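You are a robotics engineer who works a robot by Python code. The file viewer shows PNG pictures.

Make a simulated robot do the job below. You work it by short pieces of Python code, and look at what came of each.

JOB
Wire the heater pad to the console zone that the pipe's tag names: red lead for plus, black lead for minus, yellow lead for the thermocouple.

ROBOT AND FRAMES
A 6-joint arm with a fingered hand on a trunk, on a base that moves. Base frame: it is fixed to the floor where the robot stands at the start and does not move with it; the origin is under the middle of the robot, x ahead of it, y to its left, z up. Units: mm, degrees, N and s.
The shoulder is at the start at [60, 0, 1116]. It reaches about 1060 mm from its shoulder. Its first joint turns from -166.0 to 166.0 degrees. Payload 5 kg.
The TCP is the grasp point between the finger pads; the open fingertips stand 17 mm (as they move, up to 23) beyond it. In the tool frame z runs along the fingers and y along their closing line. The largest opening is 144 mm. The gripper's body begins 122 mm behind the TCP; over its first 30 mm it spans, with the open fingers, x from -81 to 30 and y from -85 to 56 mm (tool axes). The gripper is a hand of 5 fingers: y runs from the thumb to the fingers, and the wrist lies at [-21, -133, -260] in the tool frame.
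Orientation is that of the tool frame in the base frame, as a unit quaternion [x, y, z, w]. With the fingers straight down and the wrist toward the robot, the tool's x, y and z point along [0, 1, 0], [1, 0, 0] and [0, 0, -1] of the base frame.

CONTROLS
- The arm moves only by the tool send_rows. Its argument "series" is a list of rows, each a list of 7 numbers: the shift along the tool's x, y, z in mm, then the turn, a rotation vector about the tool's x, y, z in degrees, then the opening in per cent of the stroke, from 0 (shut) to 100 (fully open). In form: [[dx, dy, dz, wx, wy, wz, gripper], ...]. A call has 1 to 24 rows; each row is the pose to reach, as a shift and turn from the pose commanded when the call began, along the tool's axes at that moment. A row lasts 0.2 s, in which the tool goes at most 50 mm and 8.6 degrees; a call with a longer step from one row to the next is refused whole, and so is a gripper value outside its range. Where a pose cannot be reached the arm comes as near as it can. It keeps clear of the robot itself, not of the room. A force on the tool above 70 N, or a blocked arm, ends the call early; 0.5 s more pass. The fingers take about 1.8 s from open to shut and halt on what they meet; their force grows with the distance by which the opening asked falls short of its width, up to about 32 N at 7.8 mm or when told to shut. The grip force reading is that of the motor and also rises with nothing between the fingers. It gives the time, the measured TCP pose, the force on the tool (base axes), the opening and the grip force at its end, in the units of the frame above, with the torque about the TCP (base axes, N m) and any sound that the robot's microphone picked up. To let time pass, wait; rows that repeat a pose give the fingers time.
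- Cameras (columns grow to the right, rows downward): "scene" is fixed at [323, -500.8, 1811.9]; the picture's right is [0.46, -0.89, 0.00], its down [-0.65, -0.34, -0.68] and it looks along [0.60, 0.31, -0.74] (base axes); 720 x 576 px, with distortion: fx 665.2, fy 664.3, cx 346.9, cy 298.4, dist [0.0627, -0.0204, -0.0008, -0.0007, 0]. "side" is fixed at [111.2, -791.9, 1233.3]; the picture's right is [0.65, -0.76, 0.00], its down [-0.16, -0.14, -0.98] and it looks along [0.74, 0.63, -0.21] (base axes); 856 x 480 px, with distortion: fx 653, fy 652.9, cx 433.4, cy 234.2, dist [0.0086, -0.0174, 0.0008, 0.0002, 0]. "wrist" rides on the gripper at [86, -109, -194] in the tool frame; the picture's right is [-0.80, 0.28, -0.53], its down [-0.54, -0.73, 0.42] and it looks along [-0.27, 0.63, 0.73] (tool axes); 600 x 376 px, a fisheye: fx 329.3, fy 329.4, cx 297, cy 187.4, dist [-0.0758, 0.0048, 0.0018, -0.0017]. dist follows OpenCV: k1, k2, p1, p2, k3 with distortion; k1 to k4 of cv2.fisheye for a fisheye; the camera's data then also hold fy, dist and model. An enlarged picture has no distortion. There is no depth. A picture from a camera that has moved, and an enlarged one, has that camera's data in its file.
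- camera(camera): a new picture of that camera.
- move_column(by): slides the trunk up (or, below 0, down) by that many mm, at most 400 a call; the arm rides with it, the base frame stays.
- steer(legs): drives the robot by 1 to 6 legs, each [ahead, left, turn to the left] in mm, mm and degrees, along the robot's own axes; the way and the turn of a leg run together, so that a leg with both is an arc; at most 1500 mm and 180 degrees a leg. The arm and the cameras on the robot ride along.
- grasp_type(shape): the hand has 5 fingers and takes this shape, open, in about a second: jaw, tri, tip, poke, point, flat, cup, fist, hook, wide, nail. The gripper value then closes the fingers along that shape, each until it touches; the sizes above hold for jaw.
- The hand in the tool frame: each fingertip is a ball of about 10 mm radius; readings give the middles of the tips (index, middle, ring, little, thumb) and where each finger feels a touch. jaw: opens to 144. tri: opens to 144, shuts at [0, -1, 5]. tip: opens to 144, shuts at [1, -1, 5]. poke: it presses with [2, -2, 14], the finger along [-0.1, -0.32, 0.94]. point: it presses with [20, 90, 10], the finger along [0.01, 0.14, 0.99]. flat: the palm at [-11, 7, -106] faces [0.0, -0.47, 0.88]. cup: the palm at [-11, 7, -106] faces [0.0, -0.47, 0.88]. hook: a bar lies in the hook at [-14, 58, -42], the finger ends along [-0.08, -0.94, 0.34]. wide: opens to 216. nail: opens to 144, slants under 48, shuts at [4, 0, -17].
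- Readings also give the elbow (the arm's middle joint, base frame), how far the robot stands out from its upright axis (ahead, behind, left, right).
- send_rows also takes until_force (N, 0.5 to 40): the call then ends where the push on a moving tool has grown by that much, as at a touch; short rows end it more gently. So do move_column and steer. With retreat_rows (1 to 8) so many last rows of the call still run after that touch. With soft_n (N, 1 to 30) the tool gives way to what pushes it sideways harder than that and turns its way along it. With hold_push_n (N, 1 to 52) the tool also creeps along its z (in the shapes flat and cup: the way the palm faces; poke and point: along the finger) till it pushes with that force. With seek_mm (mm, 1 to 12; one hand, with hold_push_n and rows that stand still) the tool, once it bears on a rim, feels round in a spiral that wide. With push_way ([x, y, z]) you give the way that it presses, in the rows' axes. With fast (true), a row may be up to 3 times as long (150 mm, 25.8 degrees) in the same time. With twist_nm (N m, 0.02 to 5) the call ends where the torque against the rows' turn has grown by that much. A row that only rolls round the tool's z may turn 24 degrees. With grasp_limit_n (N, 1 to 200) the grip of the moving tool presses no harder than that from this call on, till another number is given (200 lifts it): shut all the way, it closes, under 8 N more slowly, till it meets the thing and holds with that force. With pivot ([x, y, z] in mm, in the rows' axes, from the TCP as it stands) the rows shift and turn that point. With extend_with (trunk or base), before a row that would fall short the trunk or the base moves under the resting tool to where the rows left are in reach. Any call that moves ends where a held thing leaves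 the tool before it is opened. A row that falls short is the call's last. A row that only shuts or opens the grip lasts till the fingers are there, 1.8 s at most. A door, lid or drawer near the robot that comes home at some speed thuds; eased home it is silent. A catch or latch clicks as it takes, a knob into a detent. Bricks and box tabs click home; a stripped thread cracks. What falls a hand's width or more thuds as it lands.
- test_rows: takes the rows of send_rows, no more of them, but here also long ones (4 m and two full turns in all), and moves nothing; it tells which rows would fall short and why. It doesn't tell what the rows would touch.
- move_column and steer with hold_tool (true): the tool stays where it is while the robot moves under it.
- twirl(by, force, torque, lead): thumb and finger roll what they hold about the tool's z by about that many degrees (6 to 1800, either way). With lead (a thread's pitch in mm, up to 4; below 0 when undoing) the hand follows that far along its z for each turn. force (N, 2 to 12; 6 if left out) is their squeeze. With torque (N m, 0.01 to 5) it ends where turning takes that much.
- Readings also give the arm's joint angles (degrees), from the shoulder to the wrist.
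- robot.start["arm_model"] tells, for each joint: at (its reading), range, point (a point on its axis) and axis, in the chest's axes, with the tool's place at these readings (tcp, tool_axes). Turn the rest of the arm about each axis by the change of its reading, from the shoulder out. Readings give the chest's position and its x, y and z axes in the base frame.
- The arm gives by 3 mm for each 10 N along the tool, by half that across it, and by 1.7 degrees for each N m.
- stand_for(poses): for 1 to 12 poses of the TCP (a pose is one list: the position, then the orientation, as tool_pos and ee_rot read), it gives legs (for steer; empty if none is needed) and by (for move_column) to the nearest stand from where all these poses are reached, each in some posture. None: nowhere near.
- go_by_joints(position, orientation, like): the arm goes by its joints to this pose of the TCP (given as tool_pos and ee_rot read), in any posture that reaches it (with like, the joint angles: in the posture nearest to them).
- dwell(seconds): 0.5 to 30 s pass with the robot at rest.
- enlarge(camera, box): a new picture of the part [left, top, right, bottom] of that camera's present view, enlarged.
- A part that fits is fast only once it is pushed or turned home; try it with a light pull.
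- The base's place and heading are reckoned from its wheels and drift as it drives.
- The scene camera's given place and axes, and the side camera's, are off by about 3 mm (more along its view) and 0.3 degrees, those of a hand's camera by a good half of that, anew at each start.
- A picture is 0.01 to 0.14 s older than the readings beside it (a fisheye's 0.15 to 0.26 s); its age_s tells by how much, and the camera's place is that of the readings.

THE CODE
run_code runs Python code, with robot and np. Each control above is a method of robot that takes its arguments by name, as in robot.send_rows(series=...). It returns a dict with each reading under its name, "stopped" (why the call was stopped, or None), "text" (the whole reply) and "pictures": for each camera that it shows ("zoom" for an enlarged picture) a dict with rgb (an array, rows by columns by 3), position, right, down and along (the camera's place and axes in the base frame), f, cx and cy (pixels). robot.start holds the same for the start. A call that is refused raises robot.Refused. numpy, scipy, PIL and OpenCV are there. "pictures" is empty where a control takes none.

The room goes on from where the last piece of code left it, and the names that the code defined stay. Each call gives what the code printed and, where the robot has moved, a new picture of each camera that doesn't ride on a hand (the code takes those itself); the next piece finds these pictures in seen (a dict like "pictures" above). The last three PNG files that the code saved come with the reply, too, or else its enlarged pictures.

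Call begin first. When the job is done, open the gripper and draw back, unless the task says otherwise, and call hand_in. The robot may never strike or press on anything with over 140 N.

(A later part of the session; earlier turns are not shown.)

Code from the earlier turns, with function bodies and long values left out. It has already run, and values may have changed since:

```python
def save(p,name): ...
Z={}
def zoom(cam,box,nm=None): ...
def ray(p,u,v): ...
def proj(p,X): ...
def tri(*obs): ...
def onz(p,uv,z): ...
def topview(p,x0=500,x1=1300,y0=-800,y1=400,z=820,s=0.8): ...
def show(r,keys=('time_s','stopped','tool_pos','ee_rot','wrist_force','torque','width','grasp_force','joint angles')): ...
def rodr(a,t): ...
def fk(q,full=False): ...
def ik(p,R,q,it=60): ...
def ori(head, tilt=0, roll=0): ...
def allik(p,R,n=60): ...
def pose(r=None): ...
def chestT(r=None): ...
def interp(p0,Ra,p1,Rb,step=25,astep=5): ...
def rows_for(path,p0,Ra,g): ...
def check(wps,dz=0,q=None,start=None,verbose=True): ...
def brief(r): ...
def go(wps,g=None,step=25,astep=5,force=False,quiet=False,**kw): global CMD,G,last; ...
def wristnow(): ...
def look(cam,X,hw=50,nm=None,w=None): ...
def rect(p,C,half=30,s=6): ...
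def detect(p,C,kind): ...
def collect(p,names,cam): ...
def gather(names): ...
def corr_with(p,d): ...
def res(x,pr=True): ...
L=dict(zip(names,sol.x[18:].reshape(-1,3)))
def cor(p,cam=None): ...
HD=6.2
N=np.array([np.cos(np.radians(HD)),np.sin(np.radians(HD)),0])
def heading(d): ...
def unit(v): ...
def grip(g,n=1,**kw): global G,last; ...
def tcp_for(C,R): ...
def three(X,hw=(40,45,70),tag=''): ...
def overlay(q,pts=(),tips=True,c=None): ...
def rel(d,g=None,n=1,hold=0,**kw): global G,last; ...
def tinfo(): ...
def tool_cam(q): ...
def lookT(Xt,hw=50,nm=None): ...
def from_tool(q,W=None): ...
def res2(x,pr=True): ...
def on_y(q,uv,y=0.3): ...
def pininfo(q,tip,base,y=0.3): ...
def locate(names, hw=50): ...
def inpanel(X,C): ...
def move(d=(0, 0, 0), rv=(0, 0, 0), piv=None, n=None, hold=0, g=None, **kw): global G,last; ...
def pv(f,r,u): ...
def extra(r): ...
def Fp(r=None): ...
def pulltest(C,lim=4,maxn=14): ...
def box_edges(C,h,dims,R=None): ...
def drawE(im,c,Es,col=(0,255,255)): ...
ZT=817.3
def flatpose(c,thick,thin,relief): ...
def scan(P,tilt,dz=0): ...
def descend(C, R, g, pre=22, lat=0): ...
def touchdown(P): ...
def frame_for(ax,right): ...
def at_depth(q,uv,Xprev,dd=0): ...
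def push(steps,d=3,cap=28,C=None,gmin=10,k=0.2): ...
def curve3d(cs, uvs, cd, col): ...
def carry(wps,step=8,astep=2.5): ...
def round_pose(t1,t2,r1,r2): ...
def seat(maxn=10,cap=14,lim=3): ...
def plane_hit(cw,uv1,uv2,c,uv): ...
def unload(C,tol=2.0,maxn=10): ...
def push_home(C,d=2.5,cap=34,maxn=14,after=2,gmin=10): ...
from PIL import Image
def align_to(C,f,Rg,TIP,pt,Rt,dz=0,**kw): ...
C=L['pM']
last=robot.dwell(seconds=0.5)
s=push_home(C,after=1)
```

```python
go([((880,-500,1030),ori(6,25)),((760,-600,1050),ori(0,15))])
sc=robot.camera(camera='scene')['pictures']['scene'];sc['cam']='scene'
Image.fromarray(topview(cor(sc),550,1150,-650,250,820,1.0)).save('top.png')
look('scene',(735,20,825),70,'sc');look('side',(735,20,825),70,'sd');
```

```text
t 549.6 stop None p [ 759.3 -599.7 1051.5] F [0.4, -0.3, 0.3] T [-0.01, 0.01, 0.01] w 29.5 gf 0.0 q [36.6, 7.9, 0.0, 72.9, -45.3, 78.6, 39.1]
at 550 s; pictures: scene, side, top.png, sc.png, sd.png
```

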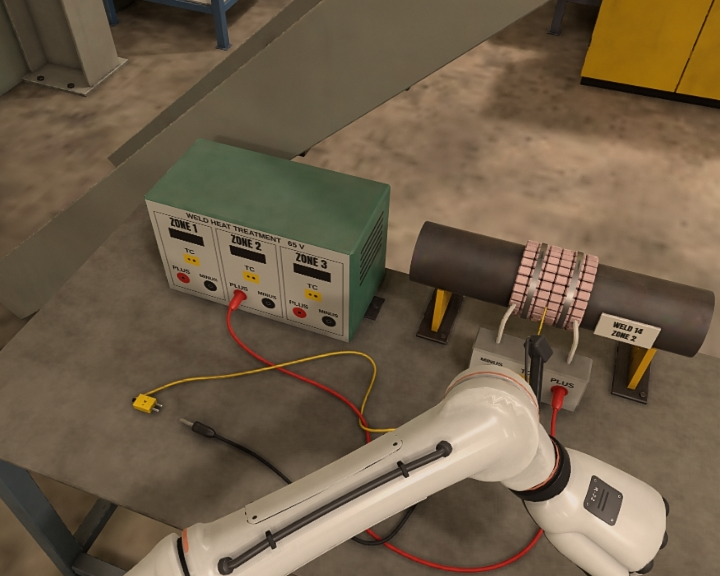

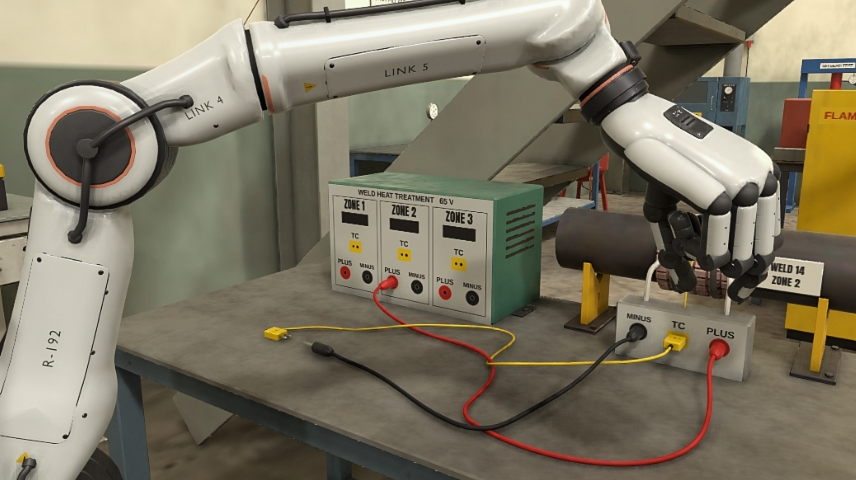

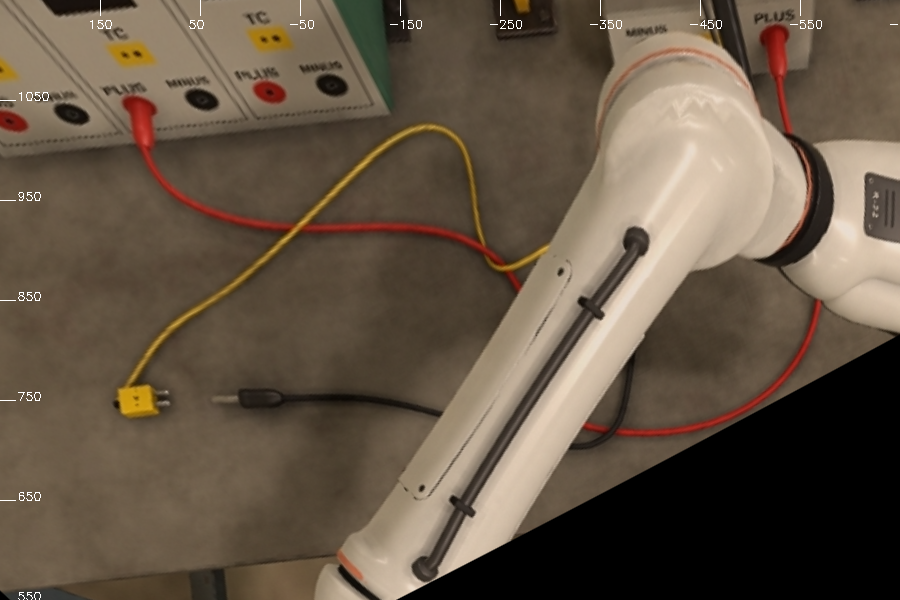

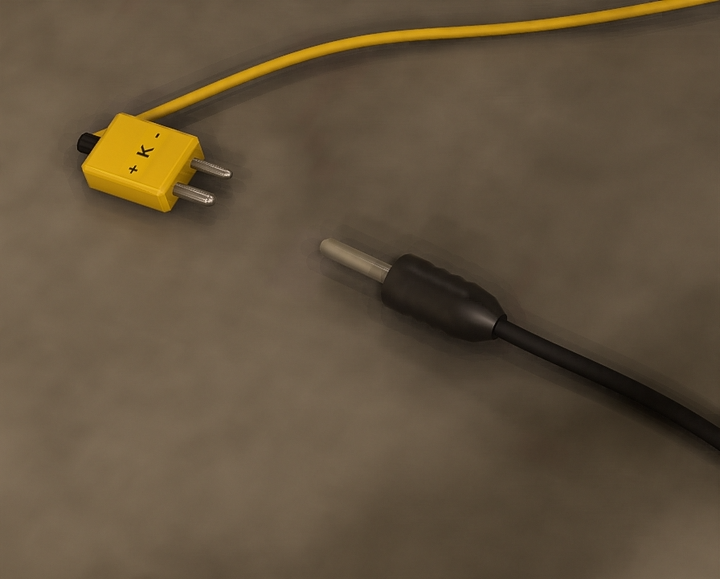

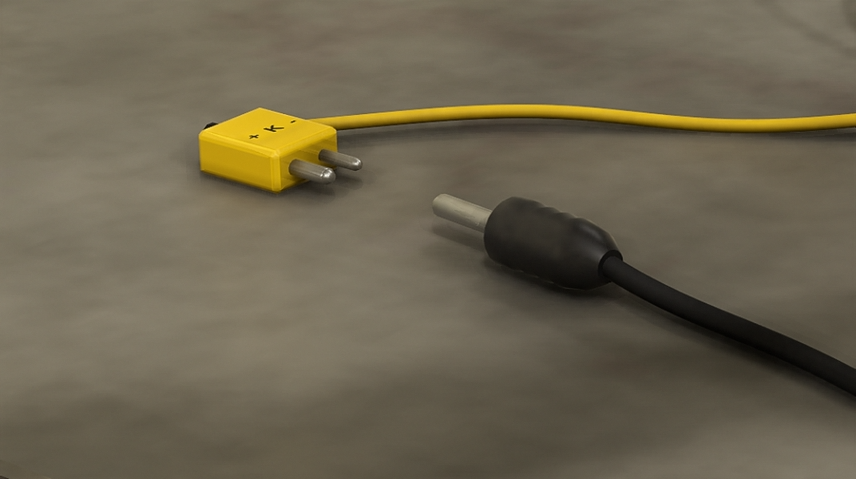

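```python
cs=cor(Z['sc']);cd=cor(Z['sd'])
t,r,a=round_pose((322,245),(435,204),(502,325),(613,267))
Cy,hy=flatpose(cs,(213,200),(231,175),(82,142));print(Cy,hy)
hk=heading(a);Rk=ori(hk,30);Ck=t-a*47
Pk=tcp_for(np.r_[Ck[:2],ZT+13],Rk);print(Pk)
wps=[((800,-350,1050),ori(20,20)),((770,-120,1000),ori(60,28)),(Pk+[0,0,80],Rk)]
print(check(wps))
```

```text
[746.78  33.11 827.43] [0.36 0.36] [749.6  -36.93 827.11] [0.41 0.41] 92.3052143183365 70.1060401097626
pins [745.91  78.02 823.65] [756.68  78.92 823.65] 10.800448443237592 len 54.05450710847022 heading -81.96769214154894 thick on right: True
[747.1  108.18 823.65] 278.0323078584511
[748.76 -16.1  834.2 ]
   [ 800. -350. 1050.] [ 12.94  -9.96   0.    93.68 -43.98  72.75  48.21] smin 90 maxstep 2 True
   [ 770. -120. 1000.] [ -0.2  -23.94   0.   114.91 -11.54  51.12  25.28] smin 74 maxstep 3 True
   [748.76 -16.1  914.2 ] [ -1.12 -16.94   0.   122.06  26.31  47.94 -25.73] smin 72 maxstep 6 True
(True, np.float64(71.545023589272), array([ -1.12, -16.94,   0.  , 122.06,  26.31,  47.94, -25.73]))
at 550 s; pictures: none, as the robot has not moved
```

```python
go(wps[:2])
P=descend(Ck,Rk,20,pre=24)
last=robot.dwell(seconds=0.5);brief(last);tinfo()
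q=lookT([5,-2,15],70,'wr')
Image.fromarray(overlay(q,[t,r,np.r_[Ck[:2],827.3]])).save('wr.png')
look('side',np.r_[Ck[:2],835],45,'sd');
```

```text
t 554.3 stop None p [ 771.7 -118.2 1002.5] F [0.4, 0.4, 0.0] T [0.01, 0.08, 0.03] w 29.5 gf 0.0 q [-0.3, -23.7, 0.0, 114.3, -11.9, 51.5, 25.4]
t 556.8 stop None p [748.6 -16.2 893.3] F [0.2, 0.1, 0.2] T [-0.02, -0.01, 0.02] w 29.5 gf 0.0 q [-0.7, -16.2, 0.0, 124.5, 29.7, 45.5, -28.4]
t 559.0 stop None p [748.5 -15.3 857.6] F [0.01, 0.33, -0.39] T [-0.02, 0.01, 0.0] w 29.5 gf 0.1 q [-0.6, -14.4, 0.0, 128.1, 36.7, 41.2, -34.5]
tips [0.6, 24.2, 6.4] [-1.0, -26.4, 4.4] touch None
at 559 s; pictures: scene, side, wr.png, sd.png
```

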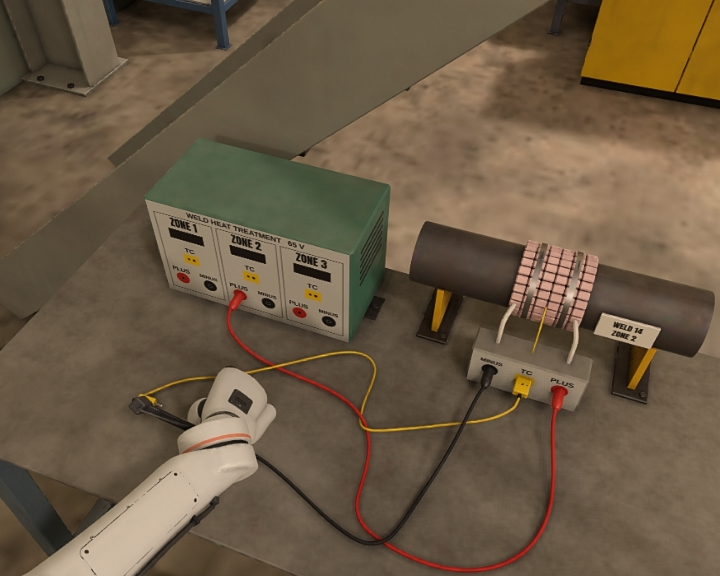

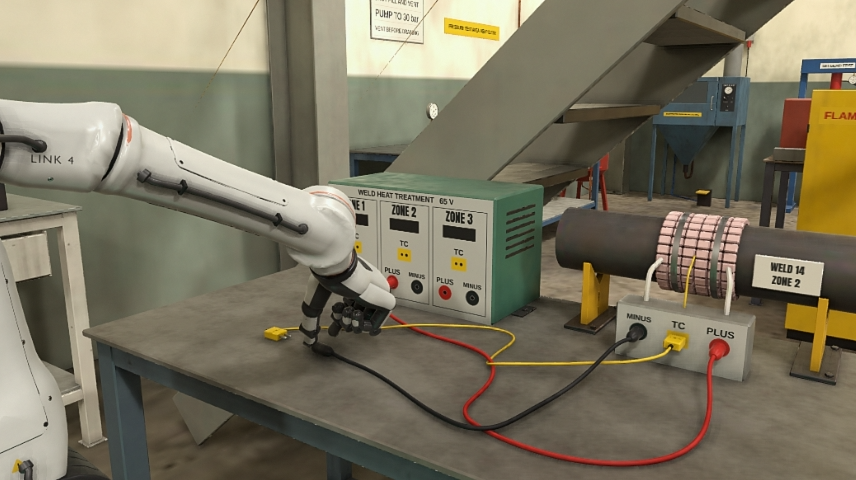

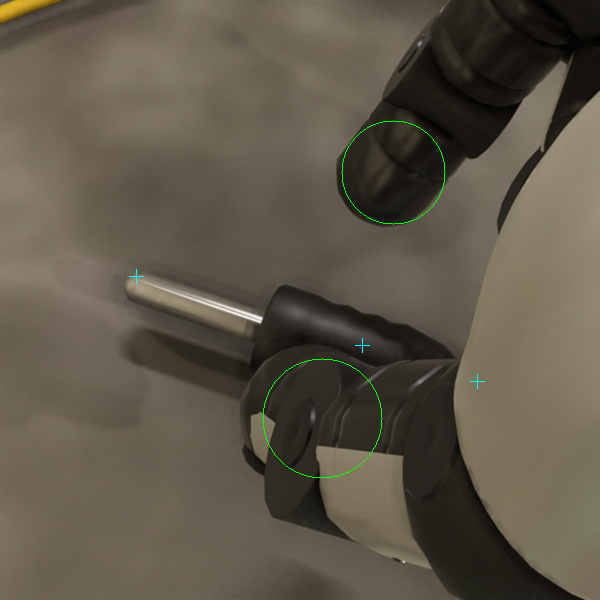

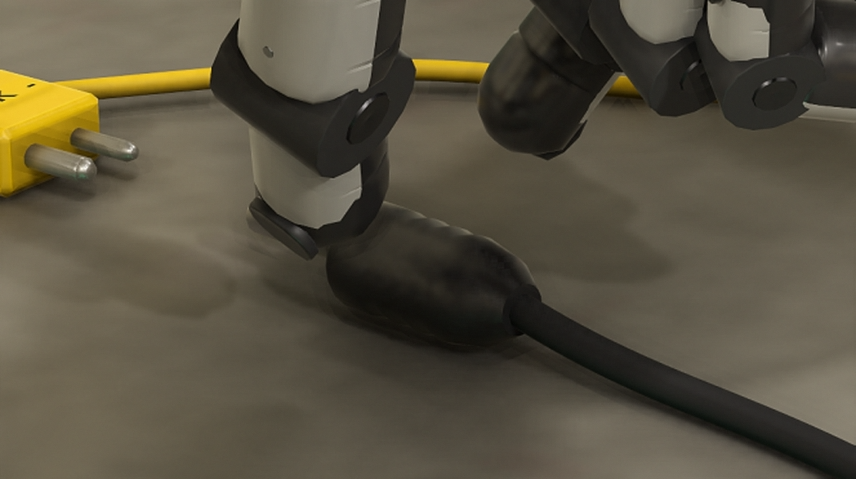

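```python
touchdown(P)
move([0,0,-1.5],n=1,hold=1)
grip(0,n=5,grasp_limit_n=7);last=robot.dwell(seconds=0.5);brief(last);tinfo()
move([0,0,24],n=8,hold=2);tinfo()
q=lookT([15,-2,10],60,'wr')
p,R=pose();look('side',p+[0,0,-10],45,'sd');
```

```text
t 560.2 stop None p [748.6 -16.1 841. ] F [0.2, 0.9, -0.2] T [0.01, 0.03, -0.01] w 29.5 gf 0.2 q [-0.6, -13.5, 0.0, 129.8, 40.1, 39.2, -37.5]
t 561.9 stop stopped in row 6: the force on the tool changed by as much as was asked; the commanded pose now lies on the row's line, as far along as the tool got p [749.  -14.6 837.7] F [0.3, -1.0, 0.3] T [0.03, -0.02, 0.01] w 29.5 gf 0.2 q [-0.6, -13.2, 0.0, 130.0, 40.7, 38.8, -38.0]
z 837.7 expected 834.1971143170299
tips [0.6, 24.2, 6.4] [-1.0, -26.4, 4.4] touch [None, None, None, None, [-8.5, -28.5, 16.0]]
t 562.8 stop None p [749.2 -14.7 837.7] F [-1.1, -0.5, 3.7] T [-0.02, 0.05, 0.03] w 26.6 gf 0.0 q [-0.6, -13.1, 0.0, 129.9, 40.6, 38.9, -37.8]
t 565.4 stop None p [749.1 -14.3 837.3] F [-0.06, -0.12, 2.78] T [0.03, -0.02, -0.01] w 11.1 gf 7.0 q [-0.7, -13.2, 0.0, 130.1, 41.0, 38.7, -38.1]
tips [0.3, 16.9, 6.3] [0.5, -18.4, 3.9] touch [[-0.5, 7.5, 8.0], None, None, None, [-0.9, -10.2, 7.5]]
t 567.4 stop None p [748.9 -14.7 862.6] F [0.61, -0.2, -0.29] T [0.0, 0.01, 0.02] w 12.8 gf 2.9 q [-0.7, -14.8, 0.0, 127.9, 35.9, 41.6, -33.8]
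tips [0.3, 16.9, 6.3] [0.6, -18.9, 4.5] touch [[-0.1, 8.5, 7.9], None, None, None, [-1.5, -9.6, 6.9]]
at 567 s; pictures: scene, side, wr.png, sd.png
```

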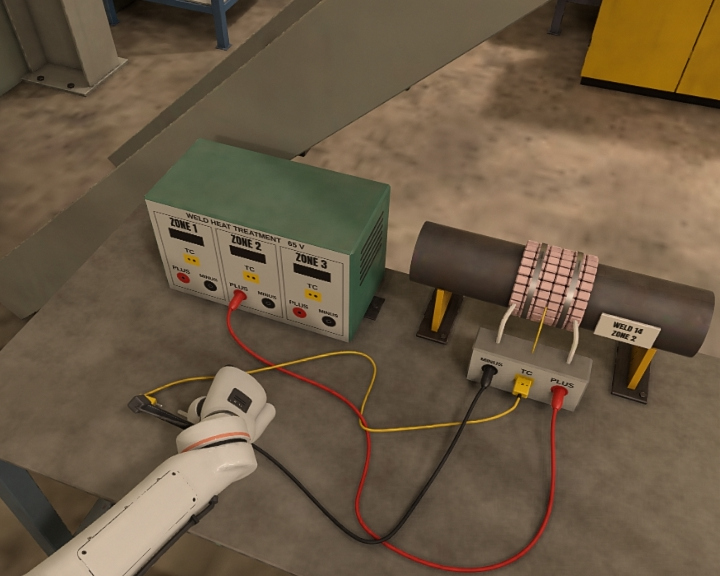

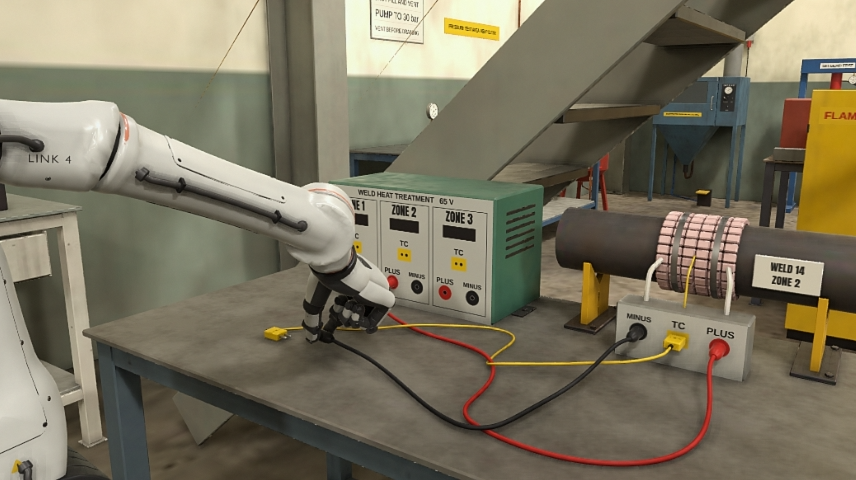

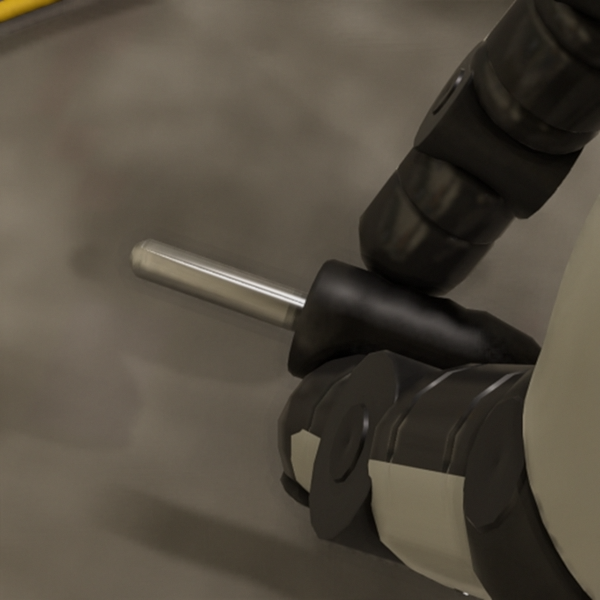

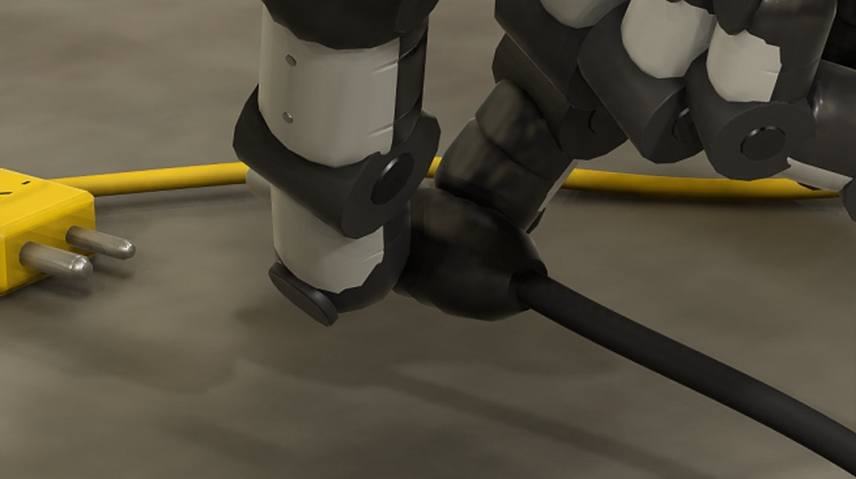

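```python
pininfo(Z['wr'],(132,257),(300,315),-0.6)
p,R=pose();cur=p+R@np.array([-0.5,-0.6,7.5]);d=np.r_[np.array([747.2,103])-cur[:2],0];print(d)
move(d/2,n=14);tinfo()
move(d/2,rv=(0,0,3),n=14,hold=2);tinfo()
q=lookT([10,-2,15],60,'wr')
p,R=pose();look('side',p+[0,0,-15],40,'sd');
```

```text
tip [36.53 -0.6  33.47] base [10.85 -0.6  21.56] len 28.3 pitch in tool 24.9 axis z at x=0: 16.5
[ -0.96 114.39   0.  ]
t 570.5 stop None p [747.2  42.1 861.4] F [0.4, -1.1, -0.3] T [-0.01, 0.03, 0.01] w 12.8 gf 3.1 q [-10.2, -14.0, 0.0, 127.2, 31.8, 34.4, -20.3]
tips [0.3, 16.9, 6.3] [0.6, -18.9, 4.5] touch [[-0.5, 8.4, 7.8], None, None, None, [-0.9, -10.1, 6.7]]
t 573.8 stop None p [749.   97.4 859.4] F [-0.08, -0.03, 0.13] T [0.01, -0.02, -0.01] w 12.8 gf 2.7 q [-17.8, -10.6, 0.0, 124.4, 28.7, 30.2, -12.3]
tips [0.3, 16.9, 6.3] [0.6, -18.9, 4.5] touch [[0.4, 8.1, 8.3], None, None, None, [-1.5, -10.4, 6.7]]
at 574 s; pictures: scene, side, wr.png, sd.png
```

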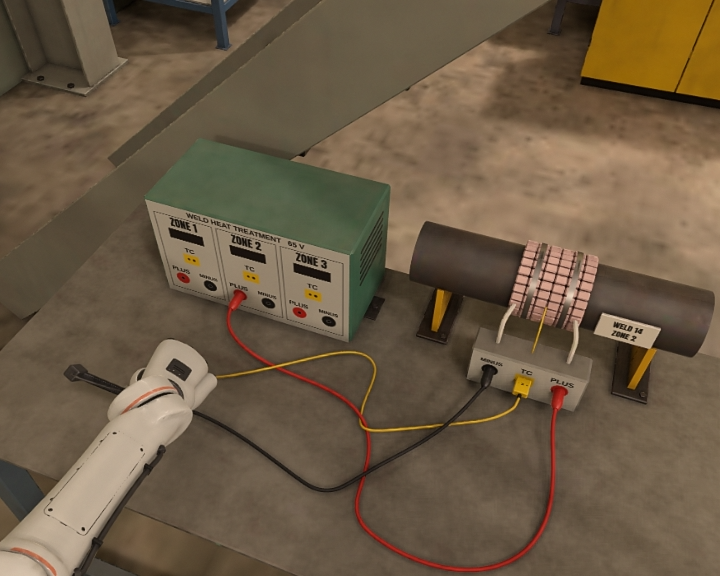

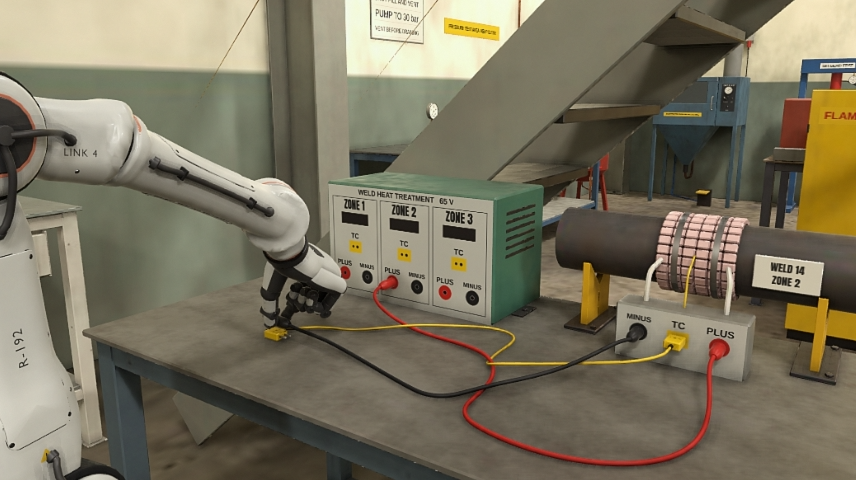

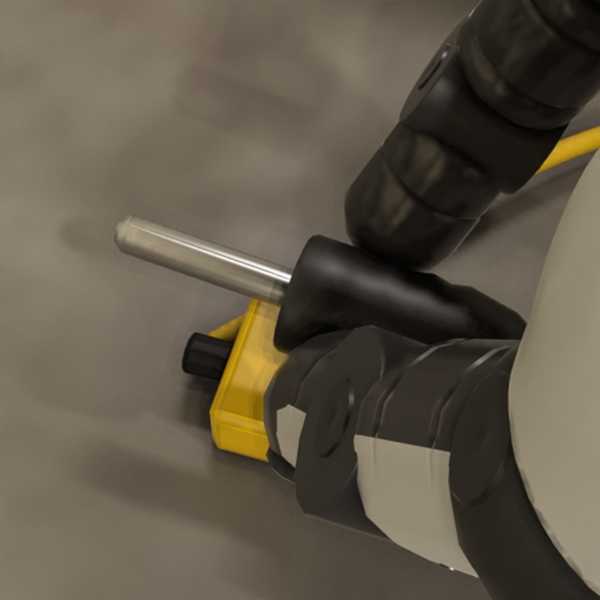

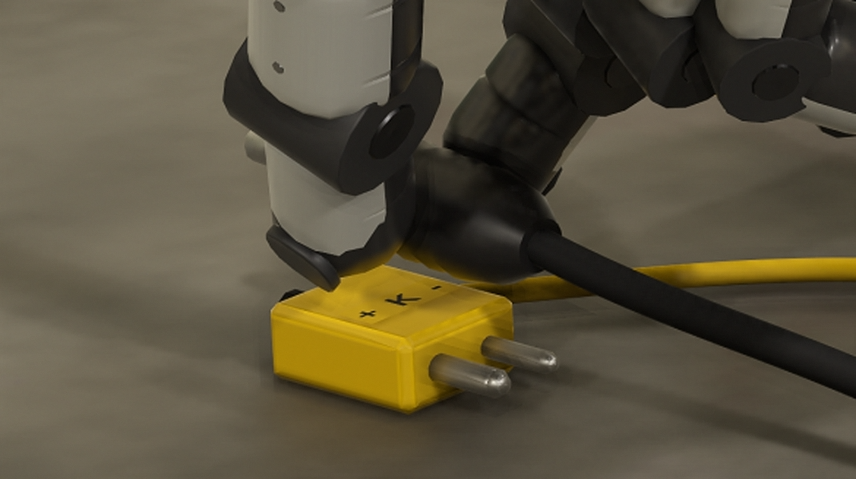

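```python
c=from_tool(Z['wr']);bo=onz(c,(187,354),823.65);co=onz(c,(213,416),829.5);print(bo,co)
p,R=pose();cur=p+R@np.array([-0.5,-1,7.5]);print(cur)
ay=np.array([np.cos(np.radians(278)),np.sin(np.radians(278)),0]);cy=bo+ay*24.5;print('y1 centre',cy)
tgt=cy+ay*3;d=np.r_[(tgt-cur)[:2],0];print(d)
move(d,n=3,hold=1)
move([0,0,-14],n=14,until_force=2.5);tinfo()
p,R=pose();look('side',p+[0,0,-10],40,'sd');
```

```text
[740.31 132.83 823.65] [729.89 122.47 829.5 ]
[747.74 100.63 852.66]
y1 centre [743.72 108.57 823.65]
[-3.6   4.97  0.  ]
t 574.7 stop None p [744.7 104.3 860.7] F [-0.4, -0.4, -0.3] T [0.01, -0.01, -0.01] w 12.8 gf 2.7 q [-18.9, -11.0, 0.0, 124.7, 27.5, 29.6, -10.2]
t 577.6 stop stopped in row 12: the force on the tool changed by as much as was asked; the commanded pose now lies on the row's line, as far along as the tool got p [744.  103.8 850.8] F [0.5, -0.8, 1.9] T [0.01, 0.0, 0.03] w 11.7 gf 4.2 q [-18.9, -10.4, 0.0, 125.5, 29.6, 28.4, -11.8]
tips [0.3, 16.9, 6.3] [2.2, -18.7, 5.2] touch [[1.1, 8.8, 7.8], None, None, None, [-0.3, -10.3, 7.5]]
at 578 s; pictures: scene, side, sd.png
```

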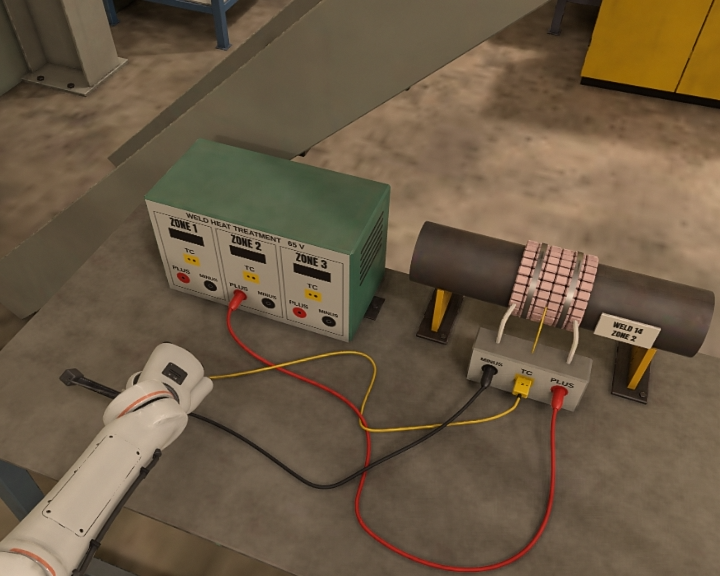

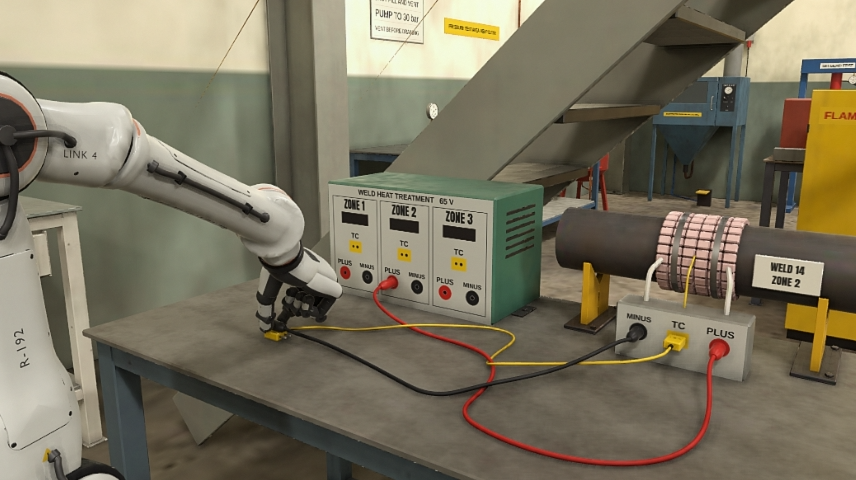

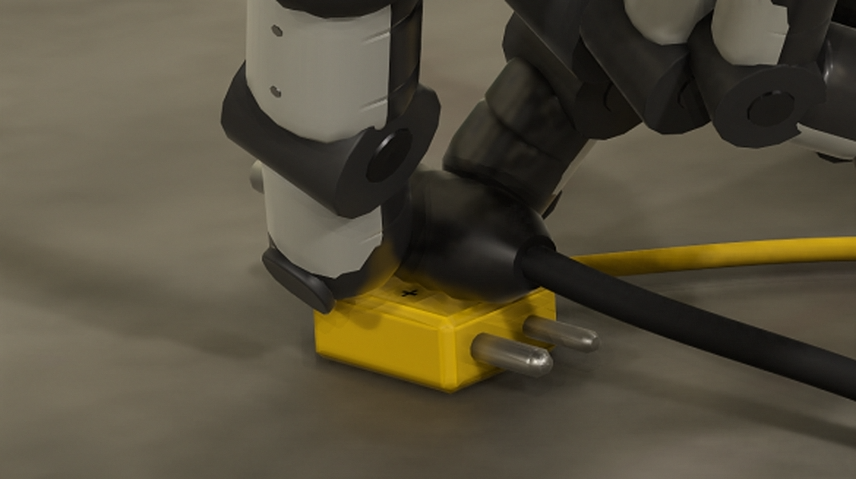

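```python
seat(8,cap=12);tinfo()
p,R=pose();look('side',p+[0,0,-10],40,'sd');q=lookT([10,-2,15],60,'wr')
```

```text
dz -0.2 F [-0.36, 0.0, 3.92] gf 3.3 sep 35.6 centre above contact [1.3, 2.3] None
dz -0.5 F [0.51, -0.12, 5.31] gf 2.9 sep 35.6 centre above contact [1.0, 2.9] None
dz -1.2 F [-0.45, 0.08, 6.97] gf 3.1 sep 35.6 centre above contact [0.0, 2.5] None
dz -1.0 F [-0.09, -0.04, 7.49] gf 2.8 sep 35.6 centre above contact [0.3, 1.4] None
dz -6.3 F [-0.44, -0.64, 3.34] gf 3.1 sep 33.1 centre above contact [0.6, 3.1] None
dz -6.4 F [-0.65, -0.91, 3.91] gf 3.2 sep 33.1 centre above contact [1.3, 2.8] None
dz -7.3 F [-0.67, 0.0, 6.35] gf 2.9 sep 33.3 centre above contact [0.5, 4.4] None
dz -7.8 F [-1.95, -0.69, 9.86] gf 2.7 sep 33.3 centre above contact [2.6, 3.3] None
tips [1.7, 15.3, 6.4] [2.6, -18.0, 5.2] touch [[-0.3, 9.8, 8.2], None, None, None, [0.1, -12.6, 7.6]]
at 585 s; pictures: scene, side, sd.png, wr.png
```

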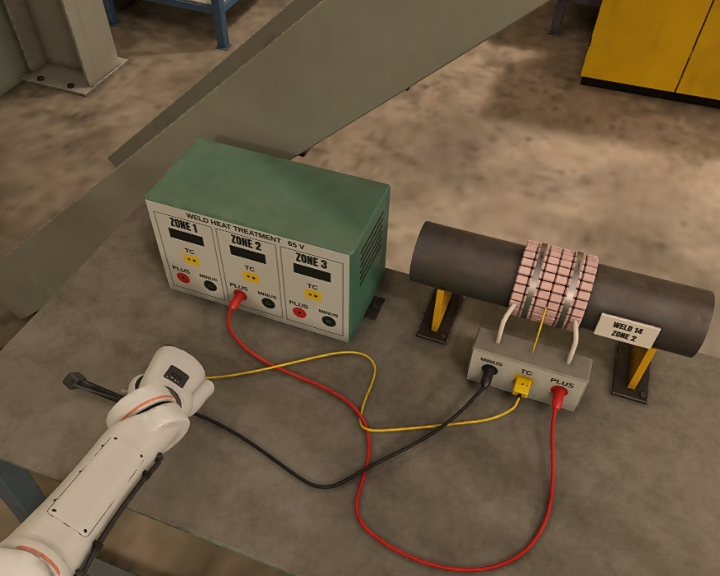

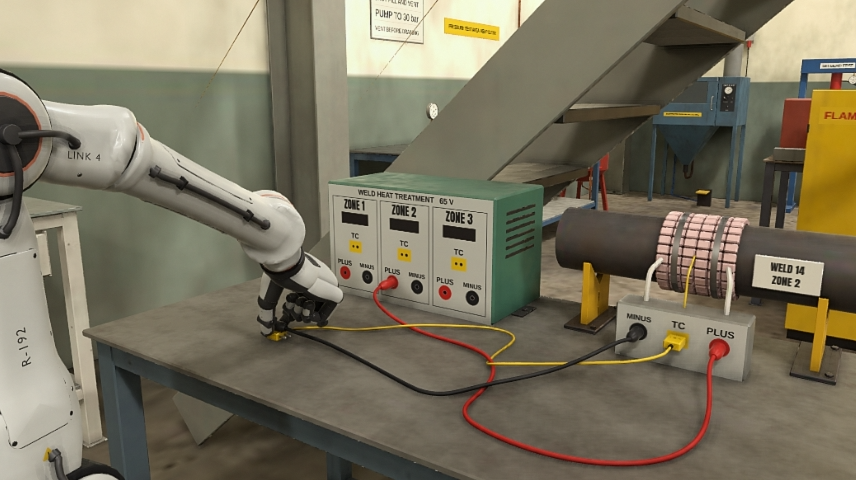

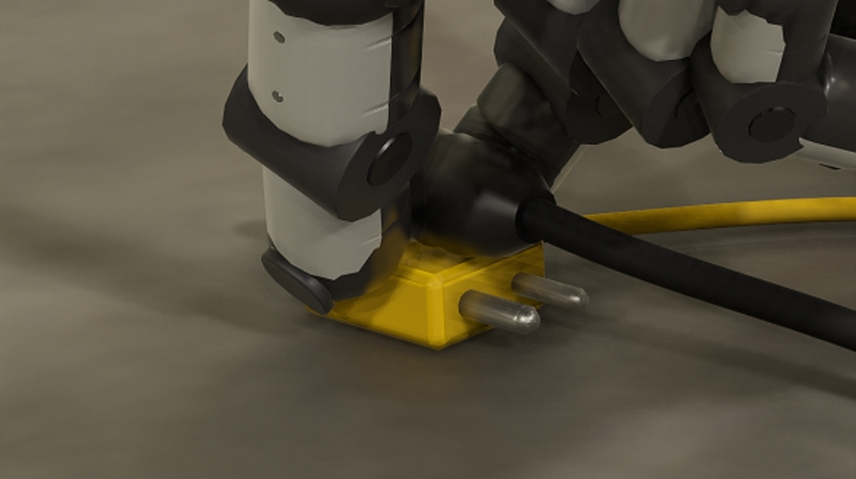

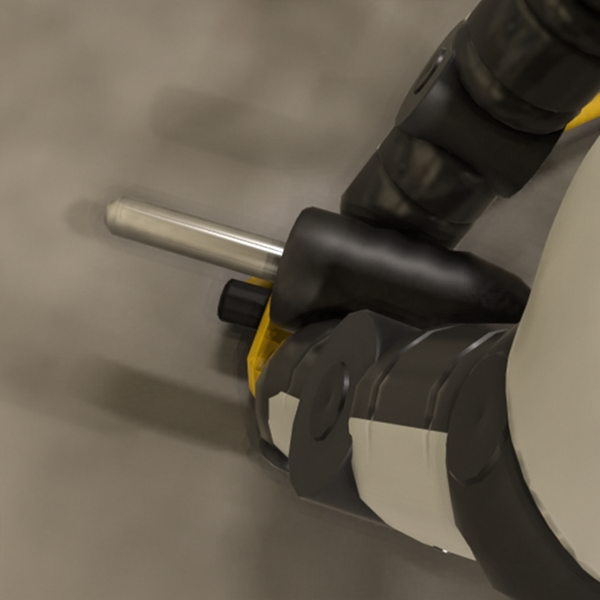

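```python
move([0,0,2.5],n=2,hold=2,grasp_limit_n=3);tinfo()
grip(0,n=3,grasp_limit_n=12);last=robot.dwell(seconds=0.5);brief(last);tinfo()
move([0,0,12],n=6,hold=2,grasp_limit_n=12);tinfo()
grip(0,n=3,grasp_limit_n=200);last=robot.dwell(seconds=0.5);brief(last);tinfo()
p,R=pose();look('side',p+[0,0,-10],40,'sd');q=lookT([10,-2,15],60,'wr')
```

```text
t 585.9 stop None p [745.3 103.4 843.5] F [-1.28, -0.98, 4.79] T [0.04, 0.03, 0.04] w 9.1 gf 2.4 q [-18.8, -9.8, 0.0, 126.1, 31.8, 27.4, -13.6]
tips [1.7, 15.3, 6.4] [2.6, -18.0, 5.2] touch [[0.9, 9.6, 7.8], None, None, None, [0.1, -11.3, 7.8]]
t 587.3 stop None p [745.2 103.6 843.3] F [0.23, 0.24, 3.71] T [0.02, -0.01, 0.07] w 10.5 gf 11.7 q [-18.9, -9.9, 0.0, 126.2, 31.9, 27.2, -13.6]
tips [0.7, 14.0, 5.4] [1.3, -16.9, 5.1] touch [[1.1, 10.7, 6.9], None, None, None, [1.2, -9.9, 6.7]]
t 589.0 stop None p [745.7 103.9 852.3] F [-0.06, -0.56, -0.52] T [-0.01, 0.01, -0.02] w 10.8 gf 5.5 q [-19.0, -10.5, 0.0, 125.4, 29.1, 28.6, -11.3]
tips [0.9, 15.4, 6.0] [0.7, -16.7, 4.6] touch [[0.9, 9.2, 5.4], None, None, None, [1.0, -9.0, 6.0]]
t 590.3 stop None p [745.7 103.9 852.3] F [0.24, -0.29, -0.48] T [0.0, 0.02, -0.01] w 10.6 gf 15.1 q [-19.0, -10.5, 0.0, 125.4, 29.1, 28.6, -11.4]
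tips [1.6, 15.0, 5.7] [2.6, -16.7, 4.0] touch [[2.3, 9.1, 4.3], None, None, None, [2.5, -8.7, 4.3]]
at 590 s; pictures: scene, side, sd.png, wr.png
```

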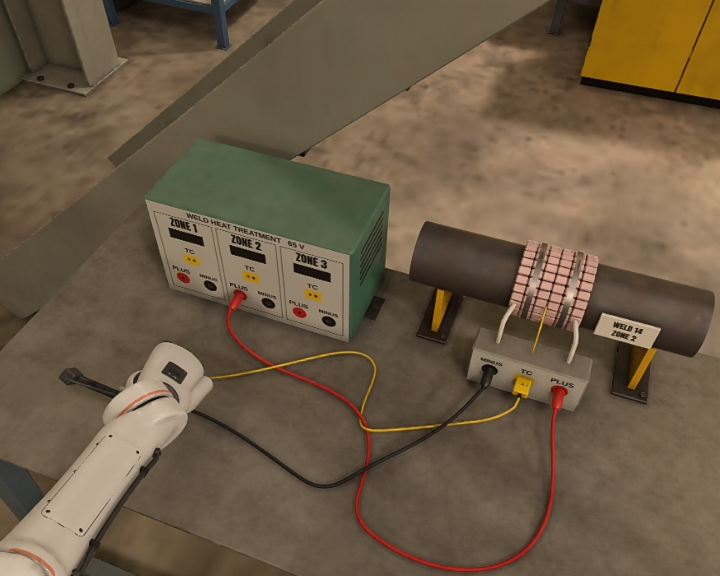

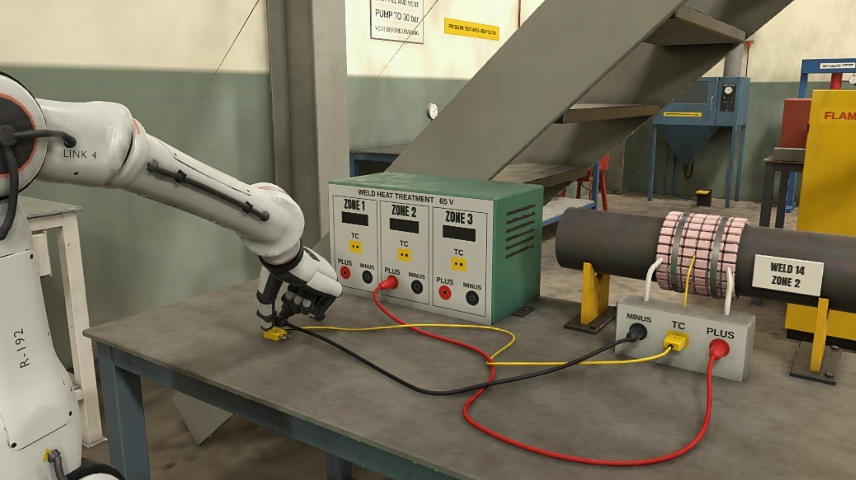

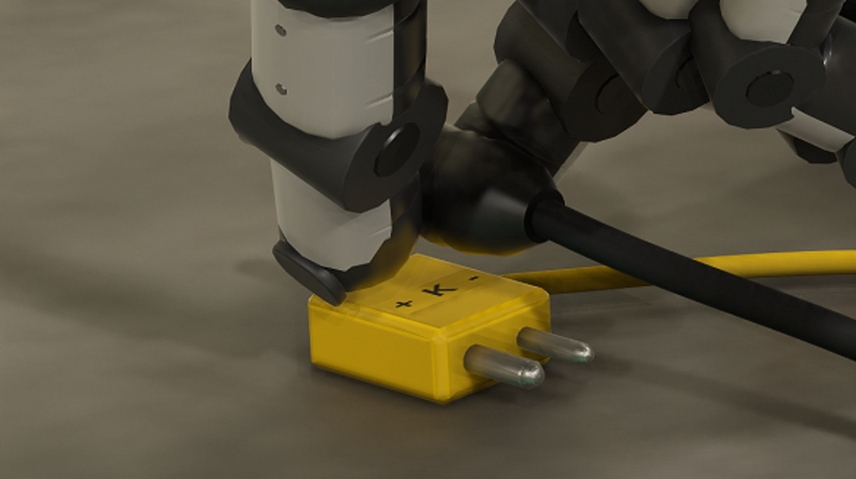

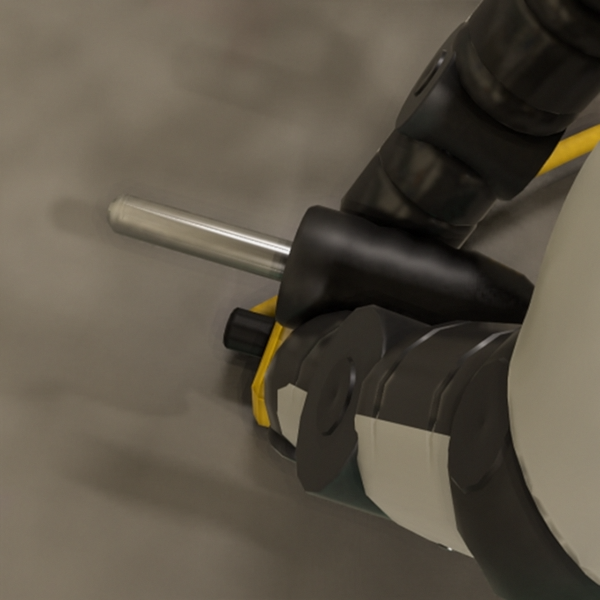

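```python
pininfo(Z['wr'],(109,214),(285,260),-0.5)
Ppre=L['cM']-N*85+[0,0,8]
wps=[((760,80,890),ori(92,30)),((830,20,895),ori(55,31)),((900,5,885),ori(20,32)),(Ppre,ori(HD,32))]
print(check(wps))
carry(wps)
qs=three(L['cM']-N*45,hw=(45,55,70))
```

```text
tip [39.75 -0.5  29.88] base [15.43 -0.5  13.6 ] len 29.3 pitch in tool 33.8 axis z at x=0: 3.3
   [760.  80. 890.] [-16.06 -12.11   0.   121.34  20.86  34.24  -5.12] smin 54 maxstep 3 True
   [830.  20. 895.] [-22.5   -9.55   0.   118.6  -42.79  35.83  81.68] smin 49 maxstep 10 True
   [900.   5. 885.] [-30.53   8.95   0.   100.18 -70.21  69.45 115.2 ] smin 49 maxstep 7 True
   [933.97  14.45 870.92] [-32.27  21.57   0.    85.45 -74.54  85.31 118.11] smin 49 maxstep 4 True
(True, np.float64(48.72326207354893), array([-32.27,  21.57,   0.  ,  85.45, -74.54,  85.31, 118.11]))
t 592.0 stop None p [757.5  80.2 893.6] F [1.1, 0.4, 0.1] T [0.02, -0.02, 0.01] w 10.6 gf 14.4 q [-16.1, -12.3, 0.0, 120.9, 20.2, 35.2, -4.9]
tips [1.6, 15.0, 5.7] [2.6, -16.7, 4.0] touch [[2.2, 8.9, 4.7], None, None, None, [1.7, -9.4, 3.9]]
t 595.4 stop None p [831.   18.  893.9] F [-0.2, -0.2, -0.8] T [0.02, -0.01, -0.02] w 10.5 gf 14.2 q [-22.3, -9.4, 0.0, 118.6, -42.3, 35.3, 81.2]
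tips [1.6, 13.5, 6.9] [2.6, -16.7, 4.0] touch [[1.1, 9.3, 5.2], None, None, None, [1.7, -8.9, 4.1]]
t 599.5 stop None p [900.2   5.5 884.9] F [0.1, 0.3, -0.7] T [0.01, 0.0, 0.04] w 9.7 gf 14.8 q [-30.8, 9.1, 0.0, 99.9, -70.5, 70.0, 115.1]
tips [1.3, 15.3, 6.2] [2.6, -16.7, 4.0] touch [[1.3, 9.1, 6.6], None, None, None, [1.5, -9.8, 4.3]]
t 601.2 stop None p [933.1  15.  871.2] F [-0.5, -0.3, 0.3] T [-0.01, -0.03, 0.04] w 9.2 gf 14.7 q [-32.3, 21.5, 0.0, 85.4, -74.4, 85.4, 118.5]
tips [1.4, 14.0, 6.1] [2.6, -16.7, 4.0] touch [[0.8, 9.3, 5.7], None, None, None, [2.1, -8.9, 5.1]]
at 601 s; pictures: scene, side, sc.png, sd.png, wr.png
```

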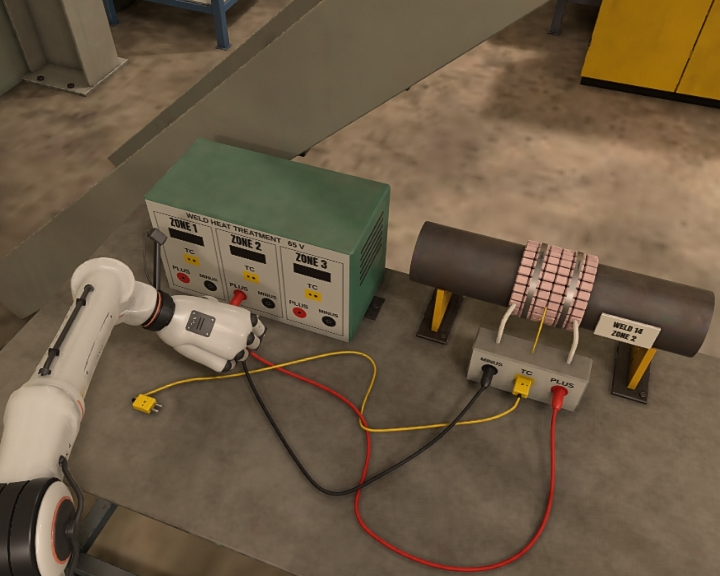

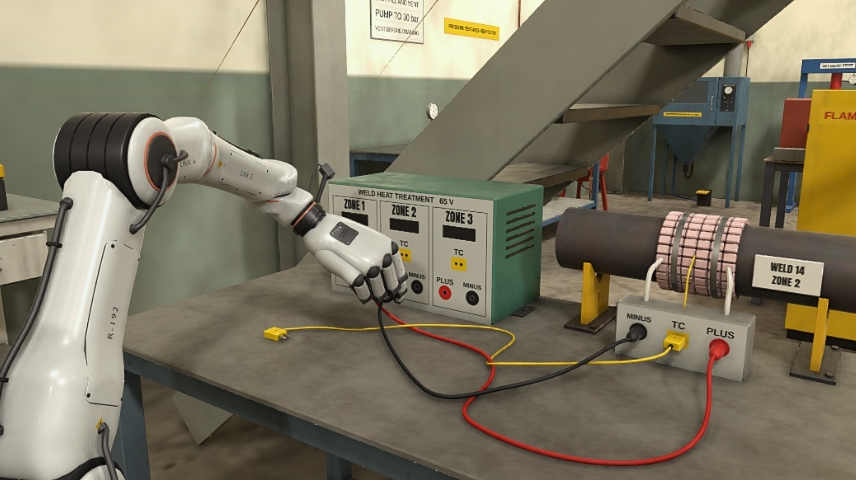

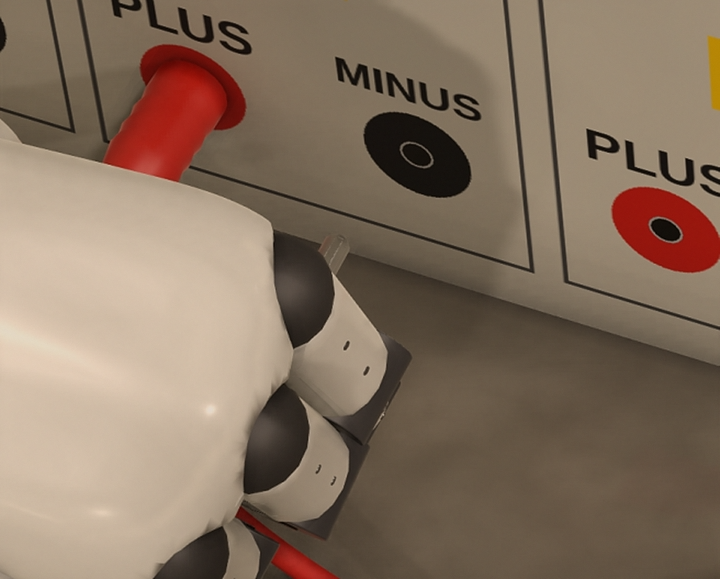

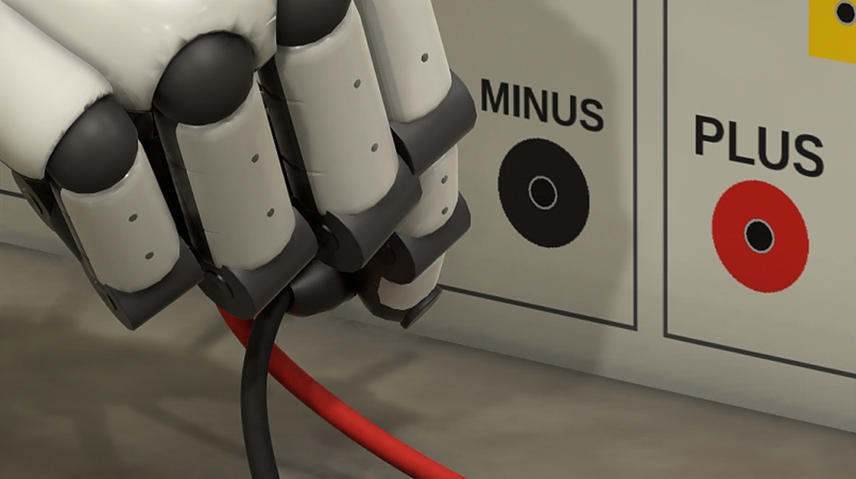

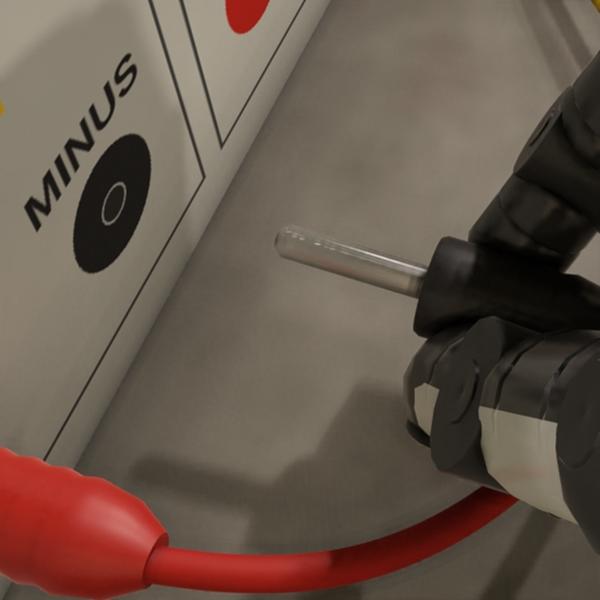

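```python
pt,Rt=locate(['cM','cT','c3P','c3M'])
q=Z['wr'];q['tool']=(pt,Rt);cw=from_tool(q)
X,e=tri((cor(Z['sc']),(339,239)),(cw,(276,240)));TIP=Rt.T@(X-pt);print(inpanel(X,L['cM']),e,TIP)
Xr=plane_hit(cw,(276,240),(424,282),cor(Z['sd']),(285,294));print(inpanel(Xr,L['cM']),Rt.T@(Xr-pt),np.linalg.norm(X-Xr))
ax=unit(TIP-Rt.T@(Xr-pt));print(ax,np.degrees(np.arctan2(ax[2],ax[0])),np.degrees(np.arcsin(ax[1])))
pininfo(q,(276,240),(424,282),TIP[1])
mid=np.array([1.5,0,5.3]);a2=unit(TIP-mid);print(a2,np.degrees(np.arctan2(a2[2],a2[0])),np.degrees(np.arcsin(a2[1])))
```

```text
locate dp [ 1.52 -0.26 -1.05] [('cM', np.float64(0.32)), ('cT', np.float64(0.08)), ('c3P', np.float64(0.1)), ('c3M', np.float64(0.31))]
[-35.94  -2.01   6.74] [0.04 0.04] [40.67 -2.06 26.18]
[-104.2     0.06    1.19] [-20.04   0.42  -5.48] 68.51759124557326
[ 0.89 -0.04  0.46] 27.541855610103163 -2.0727814625410974
tip [40.72 -2.06 26.16] base [15.75 -2.06 10.91] len 29.3 pitch in tool 31.4 axis z at x=0: 1.3
[ 0.88 -0.05  0.47] 28.06017543694942 -2.651203842823457
at 601 s; pictures: 815_zoom.png, 816_zoom.png, 817_zoom.png
```

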